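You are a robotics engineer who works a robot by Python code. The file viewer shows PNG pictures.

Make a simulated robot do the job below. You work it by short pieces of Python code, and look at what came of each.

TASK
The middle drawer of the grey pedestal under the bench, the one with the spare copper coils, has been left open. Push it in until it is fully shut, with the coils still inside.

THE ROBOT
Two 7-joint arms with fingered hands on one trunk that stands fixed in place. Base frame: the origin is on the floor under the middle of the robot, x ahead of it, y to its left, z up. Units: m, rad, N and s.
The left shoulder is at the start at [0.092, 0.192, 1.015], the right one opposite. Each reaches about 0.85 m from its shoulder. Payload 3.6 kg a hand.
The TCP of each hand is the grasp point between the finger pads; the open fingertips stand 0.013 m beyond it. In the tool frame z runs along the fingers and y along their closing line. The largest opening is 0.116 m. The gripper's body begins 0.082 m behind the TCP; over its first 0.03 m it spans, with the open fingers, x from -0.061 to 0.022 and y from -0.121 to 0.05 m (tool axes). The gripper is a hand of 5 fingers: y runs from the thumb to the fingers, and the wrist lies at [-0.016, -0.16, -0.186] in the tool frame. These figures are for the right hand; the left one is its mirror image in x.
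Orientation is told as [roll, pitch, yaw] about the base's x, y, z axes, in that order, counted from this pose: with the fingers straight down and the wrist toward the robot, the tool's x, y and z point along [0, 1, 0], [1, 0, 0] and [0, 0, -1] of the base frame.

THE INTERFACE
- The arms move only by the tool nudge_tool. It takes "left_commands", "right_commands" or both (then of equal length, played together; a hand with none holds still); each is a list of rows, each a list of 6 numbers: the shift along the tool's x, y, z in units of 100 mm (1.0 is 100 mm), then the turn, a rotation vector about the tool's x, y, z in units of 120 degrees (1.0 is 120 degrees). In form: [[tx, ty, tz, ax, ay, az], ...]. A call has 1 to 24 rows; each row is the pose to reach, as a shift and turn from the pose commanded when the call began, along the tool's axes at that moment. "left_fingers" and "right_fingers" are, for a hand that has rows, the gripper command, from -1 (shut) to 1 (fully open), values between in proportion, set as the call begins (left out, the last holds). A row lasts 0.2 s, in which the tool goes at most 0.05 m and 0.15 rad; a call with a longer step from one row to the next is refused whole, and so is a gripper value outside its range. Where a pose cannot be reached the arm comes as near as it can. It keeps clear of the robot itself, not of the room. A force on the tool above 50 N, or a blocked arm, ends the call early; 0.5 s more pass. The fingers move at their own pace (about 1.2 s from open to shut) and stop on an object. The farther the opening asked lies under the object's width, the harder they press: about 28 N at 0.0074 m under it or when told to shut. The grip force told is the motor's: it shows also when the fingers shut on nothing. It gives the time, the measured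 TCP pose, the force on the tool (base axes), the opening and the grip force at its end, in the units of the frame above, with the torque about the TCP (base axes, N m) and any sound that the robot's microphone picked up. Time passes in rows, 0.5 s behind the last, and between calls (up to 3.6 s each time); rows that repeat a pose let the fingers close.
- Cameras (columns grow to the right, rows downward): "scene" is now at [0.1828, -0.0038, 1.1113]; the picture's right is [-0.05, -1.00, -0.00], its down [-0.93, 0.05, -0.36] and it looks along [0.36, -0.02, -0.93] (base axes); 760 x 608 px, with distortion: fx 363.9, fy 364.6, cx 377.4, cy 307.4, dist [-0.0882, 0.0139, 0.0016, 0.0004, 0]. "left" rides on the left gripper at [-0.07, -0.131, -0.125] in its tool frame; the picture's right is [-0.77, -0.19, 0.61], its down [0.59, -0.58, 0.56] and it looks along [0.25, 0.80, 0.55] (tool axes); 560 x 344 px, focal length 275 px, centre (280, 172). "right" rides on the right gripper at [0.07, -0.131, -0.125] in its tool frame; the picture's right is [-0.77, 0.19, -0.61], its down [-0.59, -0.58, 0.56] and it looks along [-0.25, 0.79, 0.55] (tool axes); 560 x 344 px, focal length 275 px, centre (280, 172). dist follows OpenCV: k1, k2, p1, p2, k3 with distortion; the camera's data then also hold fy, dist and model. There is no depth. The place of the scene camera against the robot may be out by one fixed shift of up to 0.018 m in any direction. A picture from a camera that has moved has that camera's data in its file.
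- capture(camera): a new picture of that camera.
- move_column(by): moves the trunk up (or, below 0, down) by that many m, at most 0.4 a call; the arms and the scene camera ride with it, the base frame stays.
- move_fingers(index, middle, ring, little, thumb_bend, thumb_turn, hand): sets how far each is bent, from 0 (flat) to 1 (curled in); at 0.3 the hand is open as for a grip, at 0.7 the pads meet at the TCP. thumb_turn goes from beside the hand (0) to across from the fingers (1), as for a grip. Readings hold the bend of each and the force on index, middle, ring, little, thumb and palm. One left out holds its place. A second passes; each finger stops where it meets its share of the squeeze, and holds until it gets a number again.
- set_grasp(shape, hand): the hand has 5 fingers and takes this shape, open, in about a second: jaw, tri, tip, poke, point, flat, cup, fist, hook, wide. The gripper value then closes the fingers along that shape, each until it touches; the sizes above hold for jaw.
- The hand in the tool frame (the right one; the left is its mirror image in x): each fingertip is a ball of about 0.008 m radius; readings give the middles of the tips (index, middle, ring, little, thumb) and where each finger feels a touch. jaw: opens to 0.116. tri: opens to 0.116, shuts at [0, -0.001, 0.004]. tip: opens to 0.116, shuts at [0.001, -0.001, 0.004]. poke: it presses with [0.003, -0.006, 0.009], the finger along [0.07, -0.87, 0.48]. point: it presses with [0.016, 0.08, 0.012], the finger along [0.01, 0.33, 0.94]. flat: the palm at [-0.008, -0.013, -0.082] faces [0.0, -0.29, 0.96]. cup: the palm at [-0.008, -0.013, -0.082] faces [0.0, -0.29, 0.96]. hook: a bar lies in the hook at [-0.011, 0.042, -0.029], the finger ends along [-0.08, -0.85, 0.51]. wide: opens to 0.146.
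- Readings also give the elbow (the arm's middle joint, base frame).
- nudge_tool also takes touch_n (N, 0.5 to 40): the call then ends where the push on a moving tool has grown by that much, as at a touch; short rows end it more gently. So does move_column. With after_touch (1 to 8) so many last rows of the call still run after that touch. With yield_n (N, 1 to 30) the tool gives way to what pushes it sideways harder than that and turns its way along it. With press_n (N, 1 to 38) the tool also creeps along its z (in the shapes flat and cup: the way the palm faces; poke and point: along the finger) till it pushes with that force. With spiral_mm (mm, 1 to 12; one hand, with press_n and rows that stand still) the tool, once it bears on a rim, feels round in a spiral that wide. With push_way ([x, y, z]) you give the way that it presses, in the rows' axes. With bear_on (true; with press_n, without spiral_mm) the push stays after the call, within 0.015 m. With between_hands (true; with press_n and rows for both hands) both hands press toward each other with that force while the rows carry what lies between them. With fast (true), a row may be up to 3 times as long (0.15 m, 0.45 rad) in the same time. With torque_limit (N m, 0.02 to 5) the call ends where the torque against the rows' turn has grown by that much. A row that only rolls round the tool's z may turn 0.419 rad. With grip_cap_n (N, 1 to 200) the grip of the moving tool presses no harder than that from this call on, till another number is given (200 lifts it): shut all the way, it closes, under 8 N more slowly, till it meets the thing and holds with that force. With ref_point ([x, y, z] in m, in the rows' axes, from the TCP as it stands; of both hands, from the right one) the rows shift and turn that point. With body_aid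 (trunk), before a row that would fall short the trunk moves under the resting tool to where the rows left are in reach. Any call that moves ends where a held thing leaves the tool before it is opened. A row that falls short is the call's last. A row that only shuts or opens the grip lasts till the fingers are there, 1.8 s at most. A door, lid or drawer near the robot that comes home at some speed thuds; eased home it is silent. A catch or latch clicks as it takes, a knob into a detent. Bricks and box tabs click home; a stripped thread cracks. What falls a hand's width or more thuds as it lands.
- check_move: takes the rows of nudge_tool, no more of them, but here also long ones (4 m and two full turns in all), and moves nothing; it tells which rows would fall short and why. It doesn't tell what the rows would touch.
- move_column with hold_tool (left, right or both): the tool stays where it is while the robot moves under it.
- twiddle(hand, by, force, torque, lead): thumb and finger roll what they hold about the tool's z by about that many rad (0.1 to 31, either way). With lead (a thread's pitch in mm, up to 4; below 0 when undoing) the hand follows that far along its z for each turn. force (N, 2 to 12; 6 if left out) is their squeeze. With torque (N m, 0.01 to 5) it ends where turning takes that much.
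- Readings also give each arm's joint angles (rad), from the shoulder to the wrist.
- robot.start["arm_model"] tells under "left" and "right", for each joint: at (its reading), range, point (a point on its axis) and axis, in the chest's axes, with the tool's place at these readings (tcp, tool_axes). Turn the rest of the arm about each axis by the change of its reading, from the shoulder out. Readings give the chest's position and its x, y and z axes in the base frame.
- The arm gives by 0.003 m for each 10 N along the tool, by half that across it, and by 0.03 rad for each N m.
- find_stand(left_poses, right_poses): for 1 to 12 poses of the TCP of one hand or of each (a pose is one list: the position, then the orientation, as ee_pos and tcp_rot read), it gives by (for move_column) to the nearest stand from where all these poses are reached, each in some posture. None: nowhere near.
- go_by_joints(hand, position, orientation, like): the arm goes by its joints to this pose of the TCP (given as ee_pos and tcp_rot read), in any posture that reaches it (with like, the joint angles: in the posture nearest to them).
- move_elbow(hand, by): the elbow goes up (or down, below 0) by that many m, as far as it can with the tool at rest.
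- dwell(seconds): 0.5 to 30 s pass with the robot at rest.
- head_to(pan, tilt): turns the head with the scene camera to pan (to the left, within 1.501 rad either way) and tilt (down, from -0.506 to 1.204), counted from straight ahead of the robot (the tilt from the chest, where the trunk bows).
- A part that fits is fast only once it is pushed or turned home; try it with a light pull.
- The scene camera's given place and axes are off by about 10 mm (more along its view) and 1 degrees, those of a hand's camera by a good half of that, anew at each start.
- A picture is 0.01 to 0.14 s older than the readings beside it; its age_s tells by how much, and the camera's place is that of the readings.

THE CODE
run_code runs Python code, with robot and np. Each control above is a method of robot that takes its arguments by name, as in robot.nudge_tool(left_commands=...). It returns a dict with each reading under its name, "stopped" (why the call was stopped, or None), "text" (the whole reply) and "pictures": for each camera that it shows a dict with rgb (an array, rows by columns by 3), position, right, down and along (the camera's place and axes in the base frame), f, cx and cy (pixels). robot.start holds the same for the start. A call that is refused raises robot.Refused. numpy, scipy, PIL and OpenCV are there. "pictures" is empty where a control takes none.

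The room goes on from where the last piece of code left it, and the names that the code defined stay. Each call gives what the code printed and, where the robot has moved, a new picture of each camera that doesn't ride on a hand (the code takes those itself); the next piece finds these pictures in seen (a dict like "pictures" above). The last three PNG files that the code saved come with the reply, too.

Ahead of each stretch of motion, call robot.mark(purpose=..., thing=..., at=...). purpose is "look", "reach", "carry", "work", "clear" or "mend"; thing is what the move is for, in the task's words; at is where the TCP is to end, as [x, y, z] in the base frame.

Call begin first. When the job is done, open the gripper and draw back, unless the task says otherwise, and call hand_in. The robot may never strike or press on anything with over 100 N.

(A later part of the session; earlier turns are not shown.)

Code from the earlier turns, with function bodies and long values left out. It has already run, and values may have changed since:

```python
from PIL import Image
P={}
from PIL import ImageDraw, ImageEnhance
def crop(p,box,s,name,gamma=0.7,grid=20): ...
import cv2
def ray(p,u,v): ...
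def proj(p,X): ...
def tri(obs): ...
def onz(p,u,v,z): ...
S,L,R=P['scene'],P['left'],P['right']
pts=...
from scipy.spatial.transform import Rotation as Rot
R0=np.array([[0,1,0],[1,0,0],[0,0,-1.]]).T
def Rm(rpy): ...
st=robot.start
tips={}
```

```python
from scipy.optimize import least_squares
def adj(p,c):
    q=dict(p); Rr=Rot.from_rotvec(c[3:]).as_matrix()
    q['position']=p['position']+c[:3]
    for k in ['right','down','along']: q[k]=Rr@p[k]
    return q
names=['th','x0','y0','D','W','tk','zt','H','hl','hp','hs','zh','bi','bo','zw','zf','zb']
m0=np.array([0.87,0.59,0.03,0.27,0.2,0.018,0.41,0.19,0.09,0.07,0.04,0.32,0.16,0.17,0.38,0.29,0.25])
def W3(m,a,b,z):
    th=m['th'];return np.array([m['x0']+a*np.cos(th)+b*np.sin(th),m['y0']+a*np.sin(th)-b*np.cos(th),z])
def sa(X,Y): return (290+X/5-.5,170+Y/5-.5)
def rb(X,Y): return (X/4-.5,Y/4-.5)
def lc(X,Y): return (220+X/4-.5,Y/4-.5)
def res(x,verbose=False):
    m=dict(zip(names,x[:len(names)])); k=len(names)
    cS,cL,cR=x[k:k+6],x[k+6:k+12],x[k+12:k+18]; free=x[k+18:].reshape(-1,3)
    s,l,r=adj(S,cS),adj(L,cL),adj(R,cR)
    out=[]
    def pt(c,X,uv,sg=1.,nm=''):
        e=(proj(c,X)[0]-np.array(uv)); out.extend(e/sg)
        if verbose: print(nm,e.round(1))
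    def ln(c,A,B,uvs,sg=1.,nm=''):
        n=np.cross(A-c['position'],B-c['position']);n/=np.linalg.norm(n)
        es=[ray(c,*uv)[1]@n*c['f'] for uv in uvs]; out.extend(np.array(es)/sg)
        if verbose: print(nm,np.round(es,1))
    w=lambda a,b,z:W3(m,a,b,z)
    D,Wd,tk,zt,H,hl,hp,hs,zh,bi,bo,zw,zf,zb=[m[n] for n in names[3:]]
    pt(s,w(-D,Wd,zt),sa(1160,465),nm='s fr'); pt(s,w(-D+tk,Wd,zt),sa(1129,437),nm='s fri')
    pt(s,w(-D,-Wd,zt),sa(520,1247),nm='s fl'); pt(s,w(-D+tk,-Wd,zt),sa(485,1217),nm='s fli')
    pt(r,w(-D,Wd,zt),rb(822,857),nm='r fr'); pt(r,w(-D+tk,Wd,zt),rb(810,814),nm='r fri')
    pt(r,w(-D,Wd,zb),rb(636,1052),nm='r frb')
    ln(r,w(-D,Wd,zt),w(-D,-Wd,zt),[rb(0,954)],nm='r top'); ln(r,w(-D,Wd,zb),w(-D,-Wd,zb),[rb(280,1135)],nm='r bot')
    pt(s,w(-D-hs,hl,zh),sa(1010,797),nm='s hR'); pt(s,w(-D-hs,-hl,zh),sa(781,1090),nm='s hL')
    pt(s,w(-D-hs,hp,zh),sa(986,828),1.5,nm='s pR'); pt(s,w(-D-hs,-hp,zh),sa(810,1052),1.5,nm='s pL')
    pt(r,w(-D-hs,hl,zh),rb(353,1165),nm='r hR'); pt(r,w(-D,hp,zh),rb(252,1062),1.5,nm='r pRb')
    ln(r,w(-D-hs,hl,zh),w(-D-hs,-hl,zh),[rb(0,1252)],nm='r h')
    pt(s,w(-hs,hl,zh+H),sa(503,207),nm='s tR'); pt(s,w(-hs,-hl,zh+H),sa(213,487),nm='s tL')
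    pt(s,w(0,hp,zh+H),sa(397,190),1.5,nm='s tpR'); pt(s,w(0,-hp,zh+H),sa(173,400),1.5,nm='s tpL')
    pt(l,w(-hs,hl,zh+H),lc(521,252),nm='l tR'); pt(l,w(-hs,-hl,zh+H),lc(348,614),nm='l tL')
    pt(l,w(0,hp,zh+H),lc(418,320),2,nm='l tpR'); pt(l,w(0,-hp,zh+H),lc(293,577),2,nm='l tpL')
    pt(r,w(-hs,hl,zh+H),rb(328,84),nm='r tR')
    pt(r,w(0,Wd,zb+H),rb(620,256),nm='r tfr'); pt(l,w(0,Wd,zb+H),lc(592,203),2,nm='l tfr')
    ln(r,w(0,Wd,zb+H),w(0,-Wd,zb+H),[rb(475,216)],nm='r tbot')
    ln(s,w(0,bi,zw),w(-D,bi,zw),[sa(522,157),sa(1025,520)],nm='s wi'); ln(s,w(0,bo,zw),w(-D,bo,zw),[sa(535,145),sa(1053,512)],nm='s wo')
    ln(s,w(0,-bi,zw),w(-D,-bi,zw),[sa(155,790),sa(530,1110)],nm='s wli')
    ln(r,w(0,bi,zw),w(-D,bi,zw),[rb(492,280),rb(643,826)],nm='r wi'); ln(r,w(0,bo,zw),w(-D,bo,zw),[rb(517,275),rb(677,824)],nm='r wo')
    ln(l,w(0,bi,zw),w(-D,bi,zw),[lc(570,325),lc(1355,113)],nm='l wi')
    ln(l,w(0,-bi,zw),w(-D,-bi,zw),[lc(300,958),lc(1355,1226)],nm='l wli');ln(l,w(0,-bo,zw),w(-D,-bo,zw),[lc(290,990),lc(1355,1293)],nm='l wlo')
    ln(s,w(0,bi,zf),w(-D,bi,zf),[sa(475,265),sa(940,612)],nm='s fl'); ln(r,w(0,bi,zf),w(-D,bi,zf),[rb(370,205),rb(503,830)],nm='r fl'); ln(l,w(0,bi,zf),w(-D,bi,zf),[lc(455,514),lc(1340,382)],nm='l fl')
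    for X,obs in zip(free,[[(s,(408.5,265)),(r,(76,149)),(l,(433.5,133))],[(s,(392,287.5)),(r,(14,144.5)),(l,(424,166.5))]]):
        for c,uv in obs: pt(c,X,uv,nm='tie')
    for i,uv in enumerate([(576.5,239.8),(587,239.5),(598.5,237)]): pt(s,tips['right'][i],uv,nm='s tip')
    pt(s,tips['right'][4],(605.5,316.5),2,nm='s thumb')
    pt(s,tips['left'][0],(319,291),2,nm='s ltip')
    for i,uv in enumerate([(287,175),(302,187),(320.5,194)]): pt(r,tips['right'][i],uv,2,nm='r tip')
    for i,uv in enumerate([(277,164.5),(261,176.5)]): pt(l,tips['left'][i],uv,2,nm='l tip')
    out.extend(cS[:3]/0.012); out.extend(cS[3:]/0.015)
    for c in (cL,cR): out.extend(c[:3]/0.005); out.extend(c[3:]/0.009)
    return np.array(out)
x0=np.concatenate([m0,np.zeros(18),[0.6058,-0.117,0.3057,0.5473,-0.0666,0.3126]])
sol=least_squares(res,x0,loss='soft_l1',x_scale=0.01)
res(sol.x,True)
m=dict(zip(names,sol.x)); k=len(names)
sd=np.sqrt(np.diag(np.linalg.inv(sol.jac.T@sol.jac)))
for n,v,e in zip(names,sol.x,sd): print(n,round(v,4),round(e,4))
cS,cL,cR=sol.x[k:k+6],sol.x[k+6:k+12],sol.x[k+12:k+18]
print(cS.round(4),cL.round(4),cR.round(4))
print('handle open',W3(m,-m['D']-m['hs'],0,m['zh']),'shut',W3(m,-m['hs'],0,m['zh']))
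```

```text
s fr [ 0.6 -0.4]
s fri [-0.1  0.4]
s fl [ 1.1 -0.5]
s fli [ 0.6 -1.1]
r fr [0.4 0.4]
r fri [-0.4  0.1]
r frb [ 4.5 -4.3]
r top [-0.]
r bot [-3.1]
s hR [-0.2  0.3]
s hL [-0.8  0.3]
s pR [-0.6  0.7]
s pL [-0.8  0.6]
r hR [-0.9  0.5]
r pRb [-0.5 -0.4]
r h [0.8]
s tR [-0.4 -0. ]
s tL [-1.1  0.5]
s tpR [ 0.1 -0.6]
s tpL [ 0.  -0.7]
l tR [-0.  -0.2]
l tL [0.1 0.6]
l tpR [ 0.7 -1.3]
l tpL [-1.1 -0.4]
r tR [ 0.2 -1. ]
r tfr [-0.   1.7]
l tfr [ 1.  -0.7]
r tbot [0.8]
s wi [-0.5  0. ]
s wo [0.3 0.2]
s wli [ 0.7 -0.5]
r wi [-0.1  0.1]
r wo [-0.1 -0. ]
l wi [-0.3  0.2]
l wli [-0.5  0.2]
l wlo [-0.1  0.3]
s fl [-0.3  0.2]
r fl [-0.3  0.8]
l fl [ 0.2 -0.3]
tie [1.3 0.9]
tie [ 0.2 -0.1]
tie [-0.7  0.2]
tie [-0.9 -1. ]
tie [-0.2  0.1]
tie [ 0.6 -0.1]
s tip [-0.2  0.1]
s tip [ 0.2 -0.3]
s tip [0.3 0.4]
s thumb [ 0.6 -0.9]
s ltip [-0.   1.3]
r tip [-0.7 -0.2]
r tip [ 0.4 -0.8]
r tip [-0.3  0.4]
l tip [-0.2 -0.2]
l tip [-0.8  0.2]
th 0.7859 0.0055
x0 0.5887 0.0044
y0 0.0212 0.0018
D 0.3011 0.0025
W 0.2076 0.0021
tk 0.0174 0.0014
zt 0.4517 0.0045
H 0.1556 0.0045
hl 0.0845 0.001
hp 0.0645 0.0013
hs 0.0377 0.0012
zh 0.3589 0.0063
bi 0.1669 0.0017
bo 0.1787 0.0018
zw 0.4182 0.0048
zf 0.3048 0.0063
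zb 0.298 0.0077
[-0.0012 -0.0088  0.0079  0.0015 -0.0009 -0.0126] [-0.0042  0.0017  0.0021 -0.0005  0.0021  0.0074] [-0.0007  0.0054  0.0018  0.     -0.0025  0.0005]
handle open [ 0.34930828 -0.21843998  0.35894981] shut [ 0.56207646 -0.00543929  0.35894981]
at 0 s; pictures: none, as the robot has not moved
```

```python
s_,l_,r_=adj(S,cS),adj(L,cL),adj(R,cR)
th=m['th']; n=np.array([np.cos(th),np.sin(th),0]); t=np.array([np.sin(th),-np.cos(th),0]); O=np.array([m['x0'],m['y0'],0])
def abz(X): X=np.array(X)-O; return np.stack([X@n,X@t,X[...,2]],-1)
def az(c,u,v):
    o,r=ray(c,u,v); return abz(o)[[0,2]],np.array([r@n,r[2]])
def edge(c1,uv1,c2,uv2):
    o1,d1=az(c1,*uv1);o2,d2=az(c2,*uv2)
    k=np.linalg.solve(np.stack([d1,-d2],1),o2-o1);return o1+k[0]*d1
print('bench top edge a,z',edge(s_,(300,220.5),l_,(20,36)))
print('bench lower edge',edge(s_,(300,237),l_,(100,62)))
print('top drawer gap',edge(s_,(300,249),l_,(295,54)))
def rows_from(p0,Rc,poses):
    return [list((Rc.T@(p-p0))/0.1)+list(Rot.from_matrix(Rc.T@Rr).as_rotvec()/(2*np.pi/3)) for p,Rr in poses]
p0=np.array(st['right_ee_pos']);Rc=Rm(st['right_tcp_rot'])
tip=np.array([-0.005,0.128,-0.04])
for pitch in [0,0.1,0.2,0.3]:
    Rg=Rm([0,pitch,th])
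    poses=[(W3(m,a,0.01,0.412)-Rg@tip,Rg) for a in [-0.35,-0.3,-0.2,-0.1,-0.008,0.01]]
    print(pitch,Rg[:,1].round(2),poses[0][0].round(3),poses[-1][0].round(3))
    print(robot.check_move(right_commands=rows_from(p0,Rc,poses))['text'])
```

```text
bench top edge a,z [-0.07465635  0.75529094]
bench lower edge [-0.07268959  0.72446139]
top drawer gap [-0.00312265  0.58105748]
0 [0.71 0.71 0.  ] [ 0.254 -0.32   0.372] [ 0.509 -0.066  0.372]
every row is in reach
right fingertips at the last pose, as now bent (base frame): [[0.549, -0.013, 0.368], [0.563, -0.026, 0.368], [0.576, -0.039, 0.373], [0.587, -0.05, 0.393], [0.462, -0.113, 0.369]]
0.1 [ 0.7  0.7 -0.1] [ 0.252 -0.323  0.385] [ 0.506 -0.068  0.385]
every row is in reach
right fingertips at the last pose, as now bent (base frame): [[0.546, -0.016, 0.375], [0.56, -0.029, 0.375], [0.573, -0.041, 0.38], [0.586, -0.051, 0.399], [0.459, -0.115, 0.389]]
0.2 [ 0.69  0.69 -0.2 ] [ 0.251 -0.324  0.398] [ 0.505 -0.07   0.398]
every row is in reach
right fingertips at the last pose, as now bent (base frame): [[0.544, -0.018, 0.381], [0.557, -0.032, 0.381], [0.571, -0.044, 0.386], [0.585, -0.052, 0.406], [0.458, -0.116, 0.409]]
0.3 [ 0.68  0.68 -0.3 ] [ 0.25  -0.325  0.412] [ 0.505 -0.07   0.412]
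every row is in reach
right fingertips at the last pose, as now bent (base frame): [[0.542, -0.02, 0.388], [0.555, -0.034, 0.388], [0.569, -0.045, 0.393], [0.585, -0.052, 0.412], [0.459, -0.116, 0.429]]
at 0 s; pictures: scene
```

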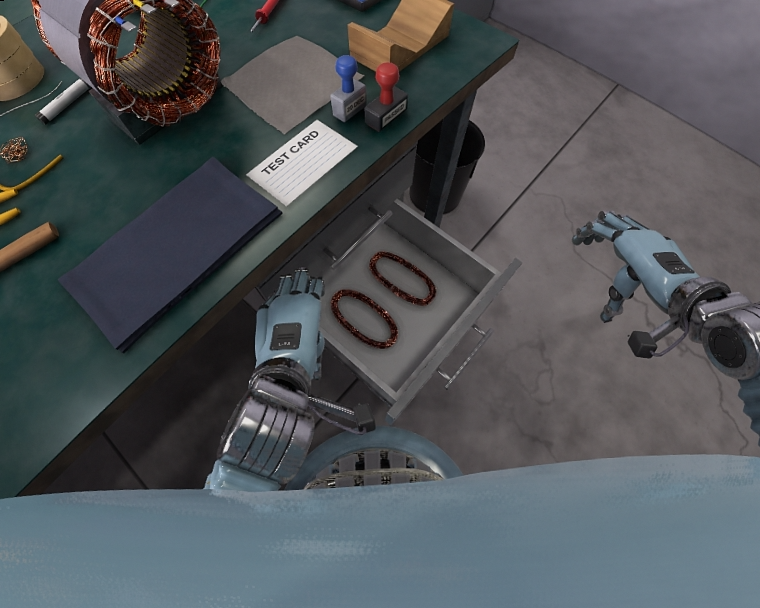

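```python
robot.mark(purpose='reach',thing='middle drawer of the grey pedestal',at=[0.255,-0.32,0.385])
r=robot.set_grasp(shape='flat',hand='right')
print(r['text'])
```

```text
t: 0.9
left_ee_pos: [0.3574, 0.0755, 0.5868]
left_tcp_rot: [0.003, -0.001, 0.0]
left_force: [-0.5, -0.4, 0.4]
left_ft_torque: [-0.02, -0.02, 0.04]
left_opening: 0.1162
left_finger_force: 0.1
left_shape: jaw
left_bend: [0.3, 0.3, 0.3, 0.3, 0.3, 0.98]
left_finger forces: [0.0, 0.0, 0.0, 0.1, 0.0, 0.0]
left_fingertips: [[-0.0087, 0.0655, 0.0054], [0.0108, 0.0655, 0.005], [0.0282, 0.0662, 0.0005], [0.0444, 0.0667, -0.0196], [0.0002, -0.0665, 0.0038]]
left_joint angles: [-0.278, 0.222, -0.627, 2.36, -0.572, -1.075, 0.613]
left_elbow: [-0.0453, 0.2427, 0.7379]
right_ee_pos: [0.4063, -0.3664, 0.6258]
right_tcp_rot: [-0.001, 0.0, 0.0]
right_force: [-0.3, -0.1, 0.1]
right_ft_torque: [-0.01, -0.01, -0.01]
right_opening: 0.1079
right_finger_force: 0.0
right_shape: flat
right_bend: [0.0, 0.01, 0.02, 0.04, 0.72, 0.04]
right_finger forces: [0.1, 0.1, 0.1, 0.1, 0.1, 0.1]
right_fingertips: [[0.0131, 0.1136, -0.0347], [-0.0122, 0.1265, -0.0274], [-0.0348, 0.1144, -0.0296], [-0.059, 0.0834, -0.0411], [0.0509, 0.0473, -0.0598]]
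right_joint angles: [-0.38, 0.724, 0.281, 2.224, 0.642, -0.773, 0.202]
right_elbow: [-0.043, -0.4044, 0.825]
trunk travel left (down, up): [-0.211, 0.552]
chest position: [0.0777, -0.0002, 1.0183]
chest axes: [[0.9657, -0.0001, -0.2598], [0.0001, 1.0, 0.0002], [0.2598, -0.0002, 0.9657]]
head pan, tilt: [-0.054, 1.201]
at 1 s; pictures: scene
```

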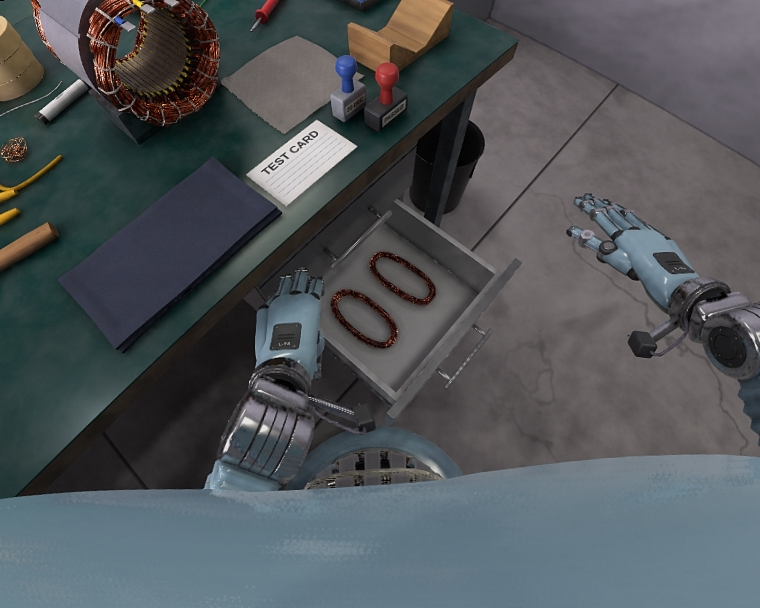

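```python
tip=np.array([-0.0122,0.1265,-0.0274])
p0=np.array(r['right_ee_pos']);Rc=Rm(r['right_tcp_rot'])
Rg=Rm([0,0,th])
A=abz(p0+Rc@tip); Z=0.41; B=np.array([-m['D']-0.008-0.022,0.0,Z])
C1=A+np.array([-0.05,-0.09,-0.04]); C2=B+np.array([-0.05,0.0,0.02])
poses=[];N=15
for i in range(1,N+1):
    u=i/N; s=0.5-0.5*np.cos(np.pi*u); s=0.75*s+0.25*u
    q=(1-s)**3*A+3*s*(1-s)**2*C1+3*s*s*(1-s)*C2+s**3*B
    k=min(1,s/0.9); Ri=Rm([0,0,th*k])
    poses.append((W3(m,*q)-Ri@tip,Ri)); print(q.round(3),poses[-1][0].round(3))
rows=rows_from(p0,Rc,poses)
d=np.diff(np.vstack([np.zeros(6),rows]),axis=0)
print((np.linalg.norm(d[:,:3],axis=1)*0.1).max(),(np.linalg.norm(d[:,3:],axis=1)*2.094).max())
ck=robot.check_move(right_commands=rows)['text']; print(ck)
if ck.startswith('every row is in reach'):
    robot.mark(purpose='reach',thing='middle drawer of the grey pedestal',at=[float(v) for v in poses[-1][0]])
    r=robot.nudge_tool(right_commands=rows); print(r['text'])
    pc,Rcmd=poses[-1]
    pr=robot.capture(camera='right')['pictures']['right']
    crop(pr,(0,0,560,344),2,'b.png',grid=40)
```

```text
[-0.326  0.236  0.65 ] [ 0.399 -0.367  0.623]
[-0.332  0.224  0.644] [ 0.386 -0.367  0.616]
[-0.339  0.208  0.633] [ 0.369 -0.367  0.605]
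[-0.346  0.186  0.617] [ 0.349 -0.364  0.589]
[-0.354  0.16   0.595] [ 0.326 -0.36   0.568]
[-0.359  0.132  0.569] [ 0.304 -0.354  0.542]
[-0.363  0.102  0.539] [ 0.283 -0.345  0.512]
[-0.365  0.074  0.509] [ 0.266 -0.336  0.482]
[-0.363  0.049  0.481] [ 0.253 -0.327  0.453]
[-0.359  0.029  0.456] [ 0.247 -0.319  0.429]
[-0.353  0.015  0.437] [ 0.246 -0.312  0.41 ]
[-0.347  0.006  0.424] [ 0.249 -0.308  0.397]
[-0.34   0.002  0.416] [ 0.252 -0.302  0.389]
[-0.335  0.     0.412] [ 0.254 -0.297  0.384]
[-0.331  0.     0.41 ] [ 0.257 -0.294  0.383]
0.03712422452482012 0.08300015304251654
every row is in reach
right fingertips at the last pose, as now bent (base frame): [[0.328, -0.204, 0.419], [0.354, -0.213, 0.411], [0.362, -0.238, 0.414], [0.358, -0.276, 0.425], [0.254, -0.225, 0.444]]
t: 4.4
left_ee_pos: [0.3575, 0.0755, 0.5867]
left_tcp_rot: [0.003, -0.001, 0.002]
left_force: [-0.5, -0.6, -0.1]
left_ft_torque: [0.01, 0.01, -0.03]
left_opening: 0.1162
left_finger_force: 0.0
left_shape: jaw
left_bend: [0.3, 0.3, 0.3, 0.3, 0.3, 0.98]
left_finger forces: [0.1, 0.0, 0.0, 0.1, 0.1, 0.0]
left_fingertips: [[-0.0087, 0.0655, 0.0054], [0.0108, 0.0655, 0.005], [0.0282, 0.0662, 0.0005], [0.0444, 0.0667, -0.0196], [0.0002, -0.0665, 0.0038]]
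left_joint angles: [-0.278, 0.22, -0.627, 2.36, -0.572, -1.075, 0.613]
left_elbow: [-0.0473, 0.2436, 0.7404]
right_ee_pos: [0.2559, -0.293, 0.3837]
right_tcp_rot: [0.003, 0.003, 0.784]
right_force: [0.5, -0.7, 0.8]
right_ft_torque: [0.03, 0.01, 0.01]
right_opening: 0.0
right_finger_force: 0.0
right_shape: flat
right_bend: [0.0, 0.0, 0.0, 0.01, 0.77, 0.0]
right_finger forces: [0.0, 0.0, 0.0, 0.0, 0.0, 0.1]
right_fingertips: [[0.0131, 0.1155, -0.0368], [-0.0113, 0.1285, -0.0309], [-0.036, 0.1168, -0.0351], [-0.0598, 0.0855, -0.0428], [0.041, 0.0518, -0.0622]]
right_joint angles: [0.047, 1.096, -1.066, 1.382, 0.541, 0.468, 0.077]
right_elbow: [0.0815, -0.4587, 0.847]
right joints allow a turn about the tool's z of: [1.047, -4.538]
trunk travel left (down, up): [-0.211, 0.552]
chest position: [0.0777, -0.0002, 1.0183]
chest axes: [[0.9657, 0.0001, -0.2598], [0.0, 1.0, 0.0003], [0.2598, -0.0002, 0.9657]]
head pan, tilt: [-0.054, 1.201]
at 4 s; pictures: scene, b.png
```

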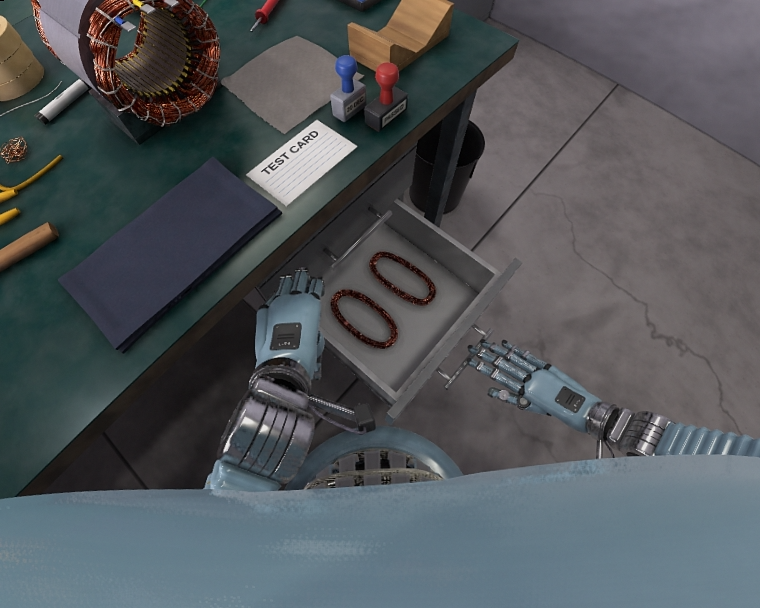

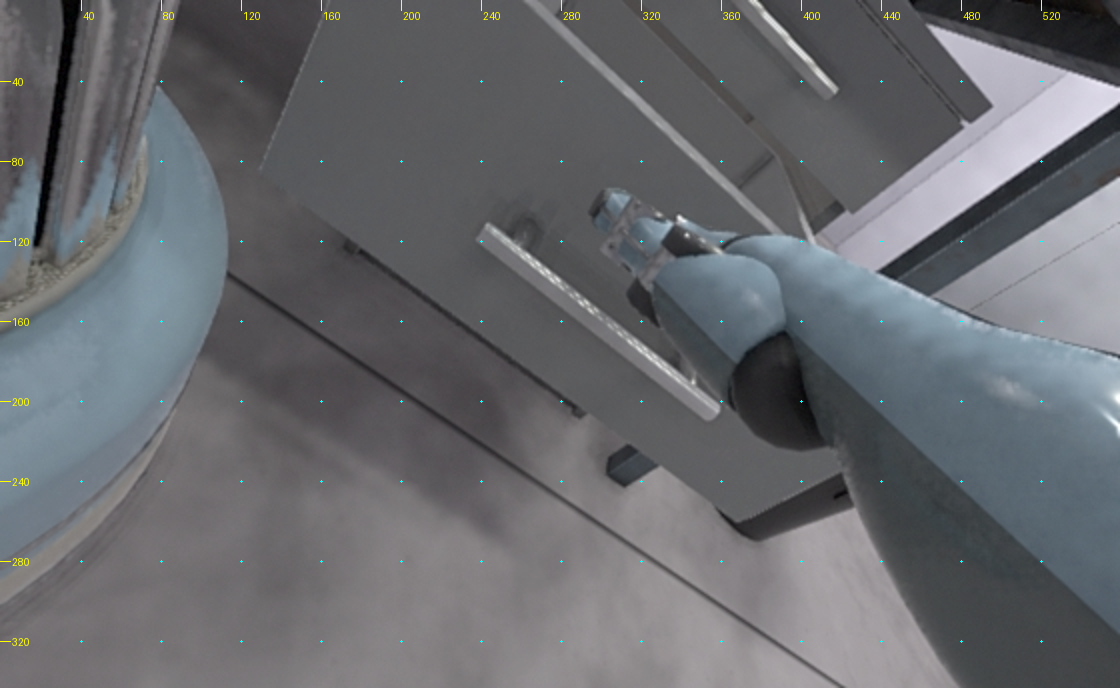

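```python
def adj_hand(p):
    Rd=np.stack([p['right'],p['down'],p['along']],1)@np.stack([R['right'],R['down'],R['along']],1).T
    return adj(p,np.concatenate([Rd@cR[:3],Rd@cR[3:]]))
pa=adj_hand(pr)
D,Wd,hs,hl,zh,zt,H=[m[k] for k in ['D','W','hs','hl','zh','zt','H']]
for nm,X in [('hL',W3(m,-D-hs,-hl,zh)),('hR',W3(m,-D-hs,hl,zh)),('topR',W3(m,-hs,hl,zh+H)),('front top mid',W3(m,-D,0,zt))]:
    print(nm,proj(pa,X).round(1))
for nm,o in {'hL':[(s_,*sa(781,1090)),(pa,241.5,114.5)],'hR':[(s_,*sa(1010,797)),(r_,*rb(353,1165)),(pa,357,206.5)],'top hR':[(s_,*sa(503,207)),(l_,*lc(521,252)),(r_,*rb(328,84)),(pa,416,47)]}.items():
    X,e=tri(o);print(nm,abz(X).round(4),e)
print('front top edge',edge(s_,sa(840,858),pa,(320,54)))
print('tips',abz(np.array(r['right_ee_pos'])+np.array(r['right_fingertips'])@Rm(r['right_tcp_rot']).T).round(4))
```

```text
hL [[237.9 117.9]]
hR [[353.5 208.8]]
topR [[416.9  46.5]]
front top mid [[362.8  93.7]]
hL [-0.3394 -0.084   0.3651] [0.0003, 0.0003]
hR [-0.3392  0.084   0.3641] [0.001, 0.0008, 0.0005]
top hR [-0.0376  0.0847  0.5135] [0.0008, 0.0006, 0.0004, 0.0008]
front top edge [-0.29984448  0.45107205]
tips [[-0.3419 -0.0262  0.4202]
 [-0.329  -0.0017  0.4142]
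 [-0.3407  0.0229  0.4183]
 [-0.372   0.0467  0.4261]
 [-0.4055 -0.0541  0.4459]]
at 4 s; pictures: none, as the robot has not moved
```

```python
steps=[0.005,0.007,0.007,0.006,0.006,0.008,0.011,0.014]+[0.017]*12+[0.014,0.010,0.007,0.004]
cum=np.cumsum(steps); print(len(cum),cum[-1])
poses=[(pc+n*c,Rcmd) for c in cum]
rows=rows_from(pc,Rcmd,poses)
ck=robot.check_move(right_commands=rows)['text']; print(ck)
def tipsabz(r): return abz(np.array(r['right_ee_pos'])+np.array(r['right_fingertips'])@Rm(r['right_tcp_rot']).T)
if ck.startswith('every row is in reach'):
    robot.mark(purpose='work',thing='middle drawer of the grey pedestal',at=[float(v) for v in poses[-1][0]+n*0.02])
    r=robot.nudge_tool(right_commands=rows); print(r['text'])
    pc,Rcmd=poses[-1]
    print(tipsabz(r).round(4))
    pr=robot.capture(camera='right')['pictures']['right']; pl=robot.capture(camera='left')['pictures']['left']
    crop(pr,(0,0,560,344),2,'b.png',grid=40); crop(pl,(0,0,560,344),2,'c.png',grid=40)
```

```text
24 0.30300000000000016
every row is in reach
right fingertips at the last pose, as now bent (base frame): [[0.542, 0.012, 0.42], [0.569, 0.004, 0.415], [0.579, -0.022, 0.419], [0.573, -0.061, 0.427], [0.477, -0.014, 0.446]]
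t: 9.7
left_ee_pos: [0.3575, 0.0756, 0.5867]
left_tcp_rot: [0.003, -0.001, 0.002]
left_force: [0.1, -0.1, -1.1]
left_ft_torque: [0.01, -0.01, 0.0]
left_opening: 0.1162
left_finger_force: 0.0
left_shape: jaw
left_bend: [0.3, 0.3, 0.3, 0.3, 0.3, 0.98]
left_finger forces: [0.0, 0.1, 0.0, 0.0, 0.0, 0.1]
left_fingertips: [[-0.0087, 0.0655, 0.0054], [0.0108, 0.0655, 0.005], [0.0282, 0.0662, 0.0005], [0.0444, 0.0667, -0.0196], [0.0002, -0.0665, 0.0038]]
left_joint angles: [-0.278, 0.22, -0.627, 2.36, -0.572, -1.075, 0.613]
left_elbow: [-0.0473, 0.2436, 0.7404]
right_ee_pos: [0.4708, -0.0807, 0.384]
right_tcp_rot: [0.003, 0.003, 0.784]
right_force: [-0.9, -0.6, 0.0]
right_ft_torque: [0.01, 0.02, 0.03]
right_opening: 0.0
right_finger_force: 0.0
right_shape: flat
right_bend: [0.0, 0.0, 0.0, 0.01, 0.77, 0.0]
right_finger forces: [0.0, 0.7, 0.0, 0.0, 0.1, 0.0]
right_fingertips: [[0.0131, 0.1155, -0.0368], [-0.0132, 0.1297, -0.0339], [-0.036, 0.1168, -0.0351], [-0.0598, 0.0855, -0.0428], [0.041, 0.0518, -0.0622]]
right_touch: [-, [-0.0076, 0.1387, -0.0337], -, -, -]
right_joint angles: [0.508, 0.654, -1.031, 1.293, 0.576, -0.105, 0.094]
right_elbow: [0.2044, -0.35, 0.7603]
right joints allow a turn about the tool's z of: [0.524, 0.0]
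trunk travel left (down, up): [-0.211, 0.552]
chest position: [0.0777, -0.0001, 1.0184]
chest axes: [[0.9657, 0.0002, -0.2598], [-0.0002, 1.0, 0.0001], [0.2598, -0.0001, 0.9657]]
head pan, tilt: [-0.054, 1.201]
[[-0.0398 -0.0242  0.4205]
 [-0.0257  0.0022  0.4175]
 [-0.0386  0.0249  0.4186]
 [-0.0699  0.0487  0.4264]
 [-0.1034 -0.0521  0.4462]]
at 10 s; pictures: scene, b.png, c.png
```

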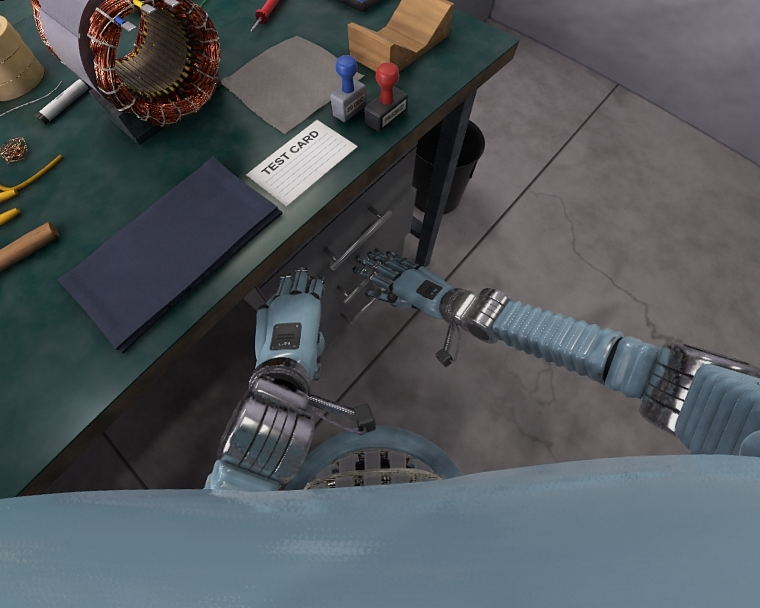

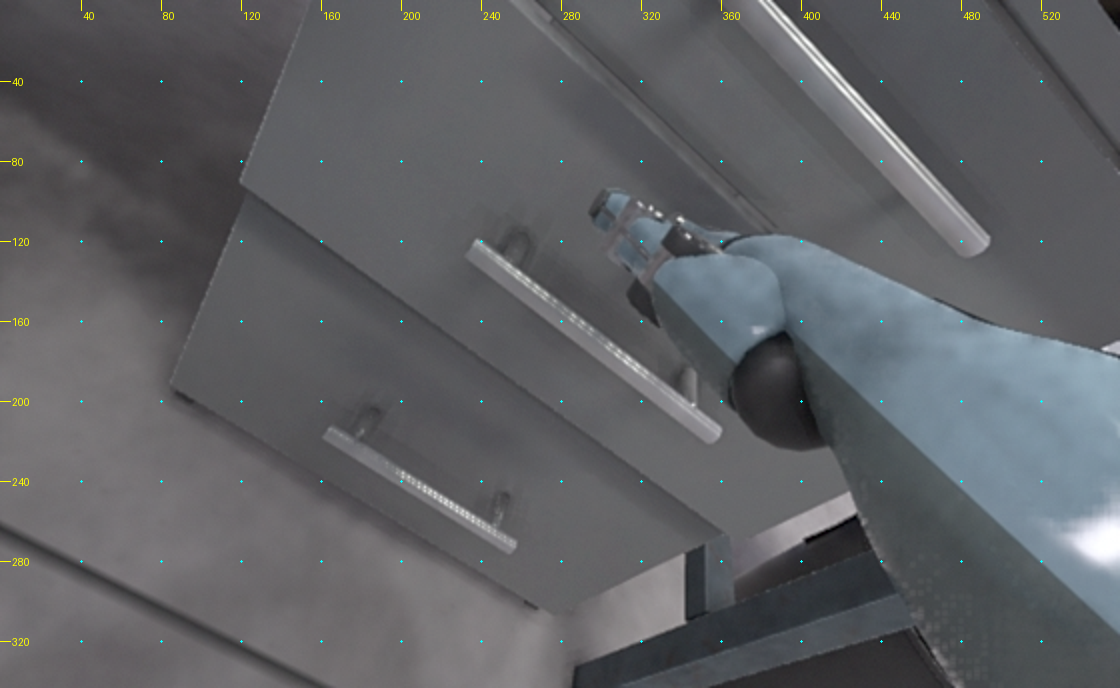

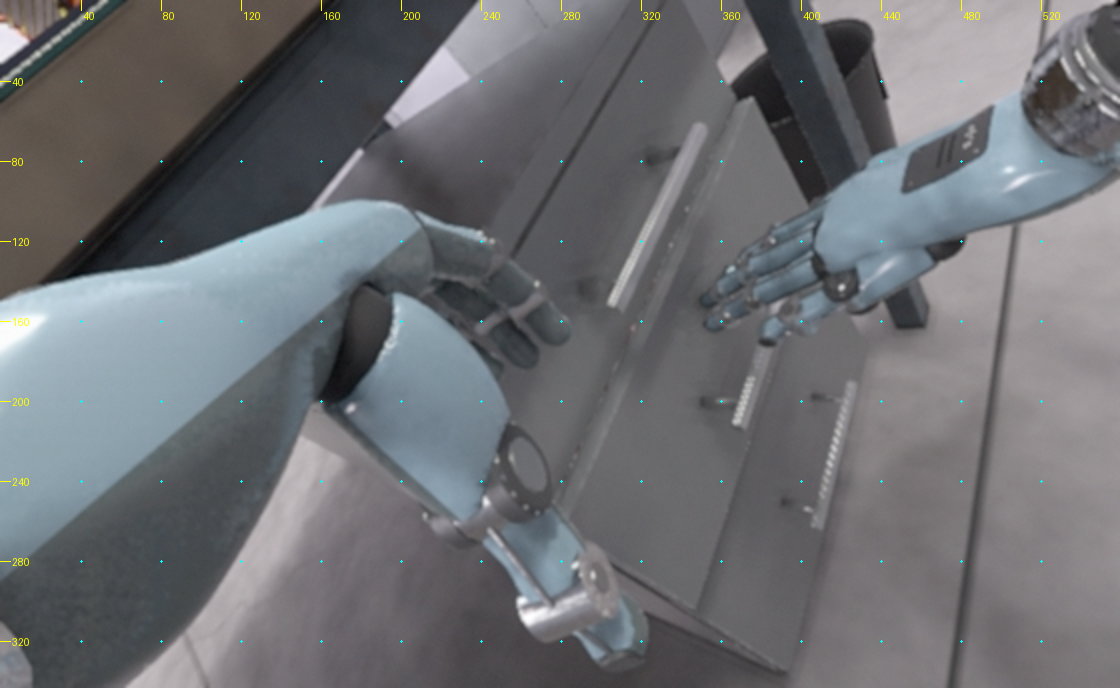

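```python
cum=np.cumsum([0.003]*4+[0.0015]*11)
poses=[(pc+n*c,Rcmd) for c in cum]
rows=rows_from(pc,Rcmd,poses)
robot.mark(purpose='work',thing='middle drawer of the grey pedestal',at=[float(v) for v in pc+n*0.019])
r=robot.nudge_tool(right_commands=rows,touch_n=9); print(r['text'])
print(tipsabz(r).round(4))
pr=robot.capture(camera='right')['pictures']['right']; pl=robot.capture(camera='left')['pictures']['left']
crop(pr,(0,0,560,344),2,'b.png',grid=40); crop(pl,(240,0,480,344),4,'c.png',grid=40)
```

```text
t: 12.4
left_ee_pos: [0.3574, 0.0755, 0.5866]
left_tcp_rot: [0.003, -0.001, 0.002]
left_force: [0.3, 0.3, -0.5]
left_ft_torque: [0.01, 0.0, -0.02]
left_opening: 0.1162
left_finger_force: 0.1
left_shape: jaw
left_bend: [0.3, 0.3, 0.3, 0.3, 0.3, 0.98]
left_finger forces: [0.0, 0.1, 0.0, 0.0, 0.1, 0.0]
left_fingertips: [[-0.0087, 0.0655, 0.0054], [0.0108, 0.0655, 0.005], [0.0282, 0.0662, 0.0005], [0.0444, 0.0667, -0.0196], [0.0002, -0.0665, 0.0038]]
left_joint angles: [-0.278, 0.22, -0.628, 2.358, -0.574, -1.075, 0.613]
left_elbow: [-0.0484, 0.2406, 0.7391]
right_ee_pos: [0.4827, -0.0663, 0.3818]
right_tcp_rot: [0.003, -0.01, 0.781]
right_force: [-2.4, -2.8, 1.0]
right_ft_torque: [0.13, -0.17, -0.03]
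right_opening: 0.0
right_finger_force: 0.1
right_shape: flat
right_bend: [0.0, 0.0, 0.0, 0.01, 0.77, 0.0]
right_finger forces: [0.0, 3.5, 0.0, 0.1, 0.1, 0.0]
right_fingertips: [[0.0131, 0.1155, -0.0368], [-0.0103, 0.128, -0.0307], [-0.036, 0.1168, -0.0351], [-0.0598, 0.0855, -0.0428], [0.041, 0.0518, -0.0622]]
right_touch: [-, [-0.0087, 0.1368, -0.0328], -, -, -]
right_joint angles: [0.534, 0.618, -1.035, 1.25, 0.578, -0.098, 0.096]
right_elbow: [0.2118, -0.3373, 0.7571]
right joints allow a turn about the tool's z of: [0.524, 0.0]
trunk travel left (down, up): [-0.211, 0.552]
chest position: [0.0778, -0.0001, 1.0183]
chest axes: [[0.9657, 0.0003, -0.2598], [-0.0003, 1.0, 0.0001], [0.2598, 0.0, 0.9657]]
head pan, tilt: [-0.054, 1.201]
heard: click
stopped in row 11 (right hand): the force on the tool changed by as much as was asked; the commanded pose now lies on the row's line, as far along as the tool got
[[-0.0217 -0.0256  0.4198]
 [-0.0092 -0.0021  0.4137]
 [-0.0206  0.0235  0.418 ]
 [-0.0521  0.0472  0.4253]
 [-0.0855 -0.0537  0.4446]]
at 12 s; pictures: scene, b.png, c.png
```

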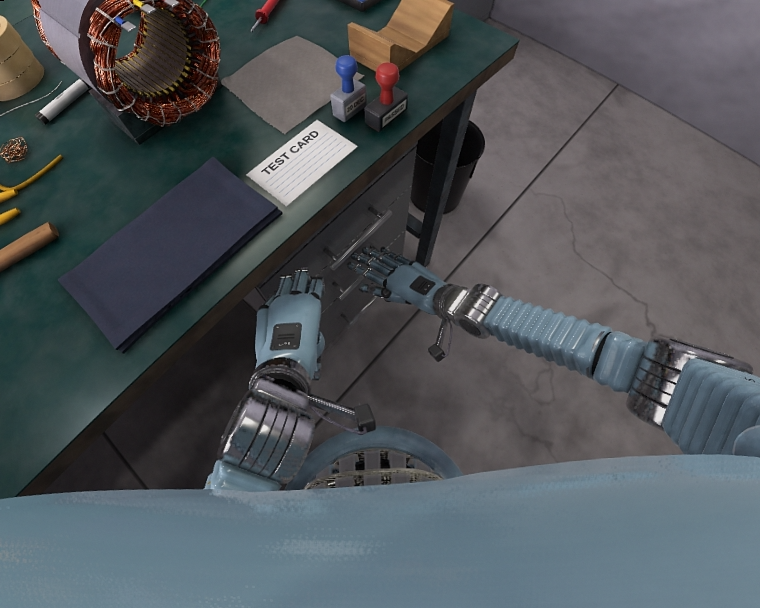

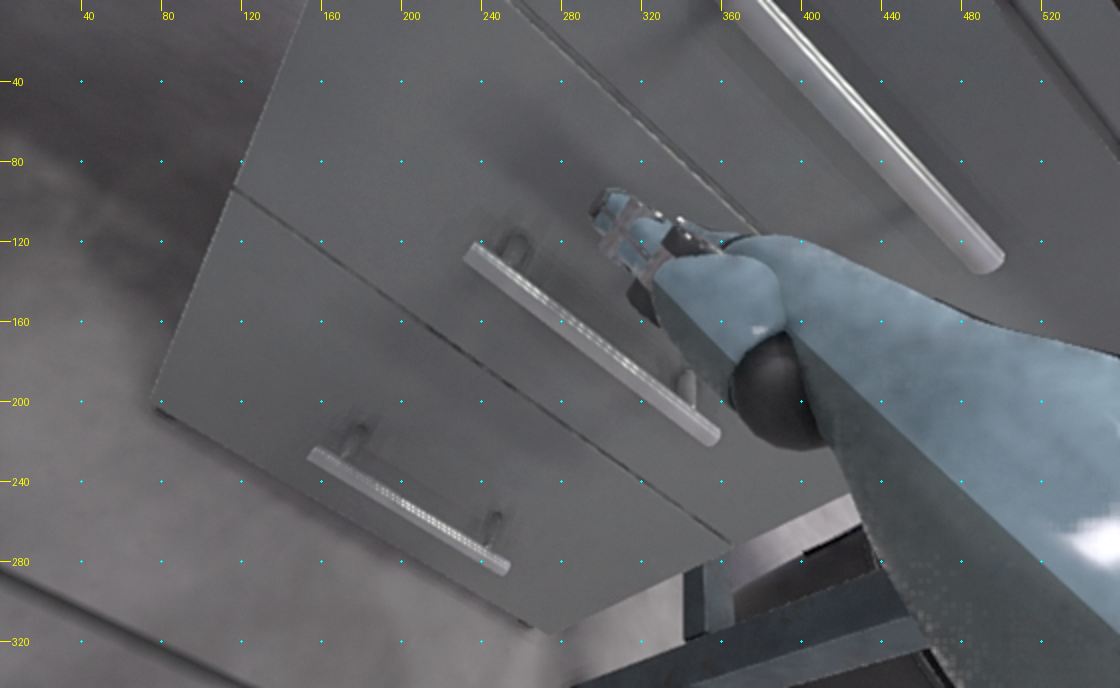

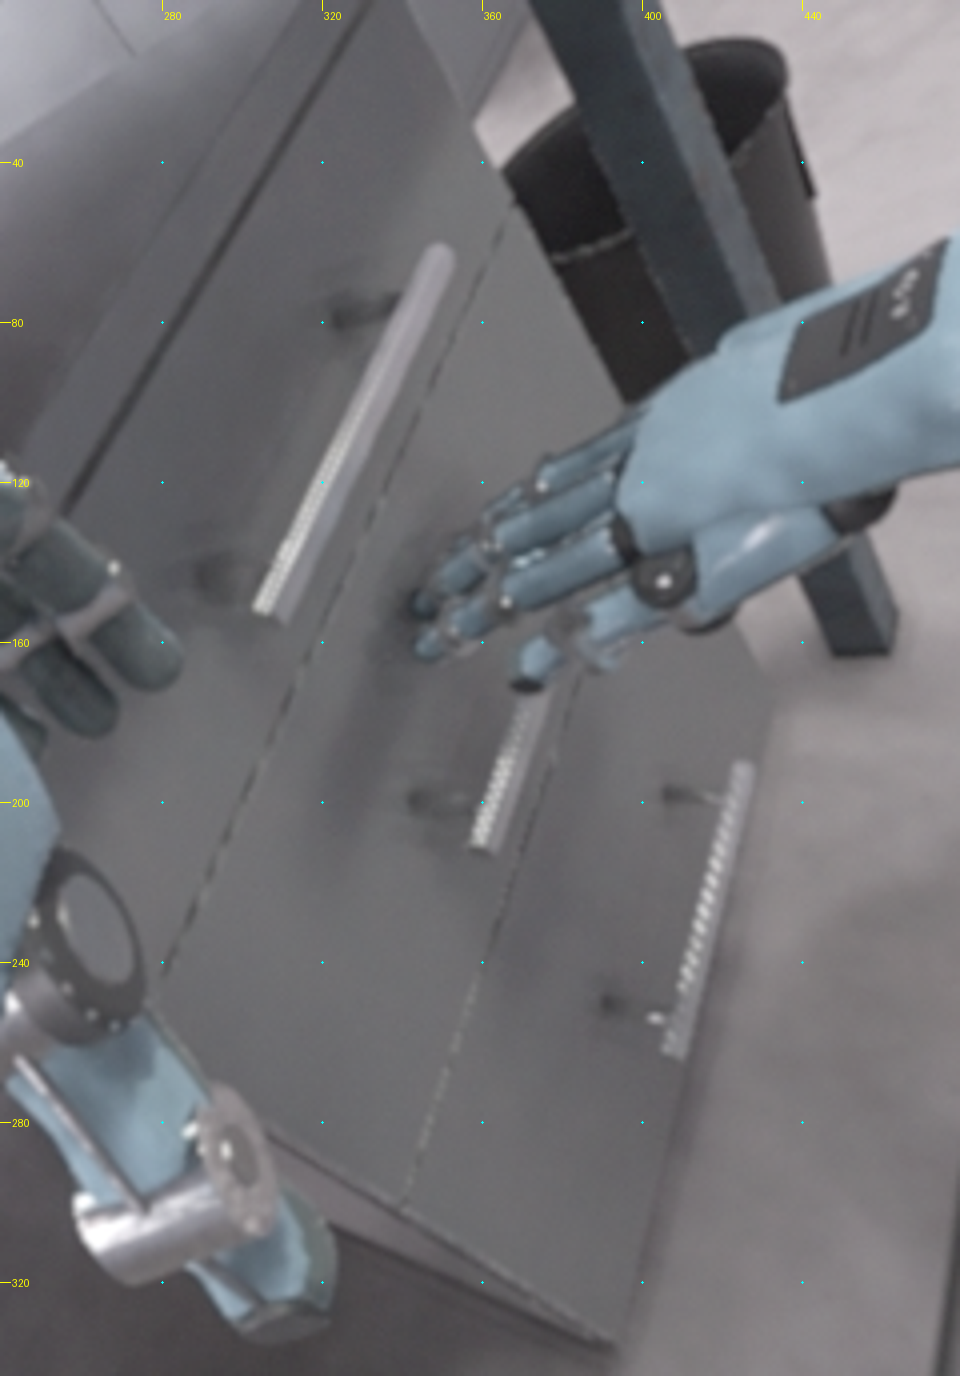

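```python
p1=np.array(r['right_ee_pos'])
N=9;poses=[]
for i in range(1,N+1):
    u=i/N; s=0.8*(0.5-0.5*np.cos(np.pi*u))+0.2*u
    poses.append((p1-n*0.17*s+np.array([0,0,0.05*s*s]),Rcmd))
rows=rows_from(p1,Rcmd,poses)
robot.mark(purpose='clear',thing='middle drawer of the grey pedestal',at=[float(v) for v in poses[-1][0]])
r=robot.nudge_tool(right_commands=rows,right_fingers=1); print(r['text'])
print(tipsabz(r).round(4))
pr=robot.capture(camera='right')['pictures']['right']; pl2=robot.capture(camera='left')['pictures']['left']; ps=robot.capture(camera='scene')['pictures']['scene']
crop(pr,(0,0,560,344),2,'b.png',grid=40); crop(pl2,(240,0,480,344),4,'c.png',grid=40); crop(ps,(240,150,480,360),5,'a.png',gamma=0.55)
```

```text
t: 14.8
left_ee_pos: [0.3577, 0.076, 0.5863]
left_tcp_rot: [0.003, -0.001, 0.002]
left_force: [-0.2, -0.5, 0.3]
left_ft_torque: [0.0, -0.02, 0.02]
left_opening: 0.1162
left_finger_force: 0.2
left_shape: jaw
left_bend: [0.3, 0.3, 0.3, 0.3, 0.3, 0.98]
left_finger forces: [0.0, 0.1, 0.0, 0.1, 0.0, 0.0]
left_fingertips: [[-0.0087, 0.0655, 0.0054], [0.0108, 0.0655, 0.005], [0.0282, 0.0662, 0.0005], [0.0444, 0.0667, -0.0196], [0.0002, -0.0665, 0.0038]]
left_joint angles: [-0.278, 0.222, -0.625, 2.358, -0.572, -1.073, 0.613]
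left_elbow: [-0.0467, 0.2405, 0.7394]
right_ee_pos: [0.3629, -0.1867, 0.433]
right_tcp_rot: [0.002, -0.002, 0.783]
right_force: [1.0, 0.4, -0.4]
right_ft_torque: [-0.02, -0.01, -0.03]
right_opening: 0.0
right_finger_force: 0.0
right_shape: flat
right_bend: [0.0, 0.0, 0.0, 0.01, 0.77, 0.0]
right_finger forces: [0.0, 0.0, 0.1, 0.2, 0.0, 0.1]
right_fingertips: [[0.0131, 0.1155, -0.0368], [-0.013, 0.1279, -0.0325], [-0.036, 0.1168, -0.0351], [-0.0598, 0.0855, -0.0428], [0.041, 0.0518, -0.0622]]
right_joint angles: [0.147, 1.012, -0.88, 1.691, 0.532, -0.017, 0.093]
right_elbow: [0.1087, -0.4463, 0.8252]
right joints allow a turn about the tool's z of: [0.873, -4.887]
trunk travel left (down, up): [-0.211, 0.552]
chest position: [0.0778, -0.0002, 1.0183]
chest axes: [[0.9656, 0.0, -0.2599], [0.0, 1.0, 0.0002], [0.2599, -0.0002, 0.9656]]
head pan, tilt: [-0.054, 1.201]
[[-0.1912 -0.0255  0.4701]
 [-0.1789  0.0006  0.4657]
 [-0.1901  0.0236  0.4683]
 [-0.2215  0.0473  0.4759]
 [-0.2549 -0.0535  0.4954]]
at 15 s; pictures: scene, b.png, c.png, a.png
```

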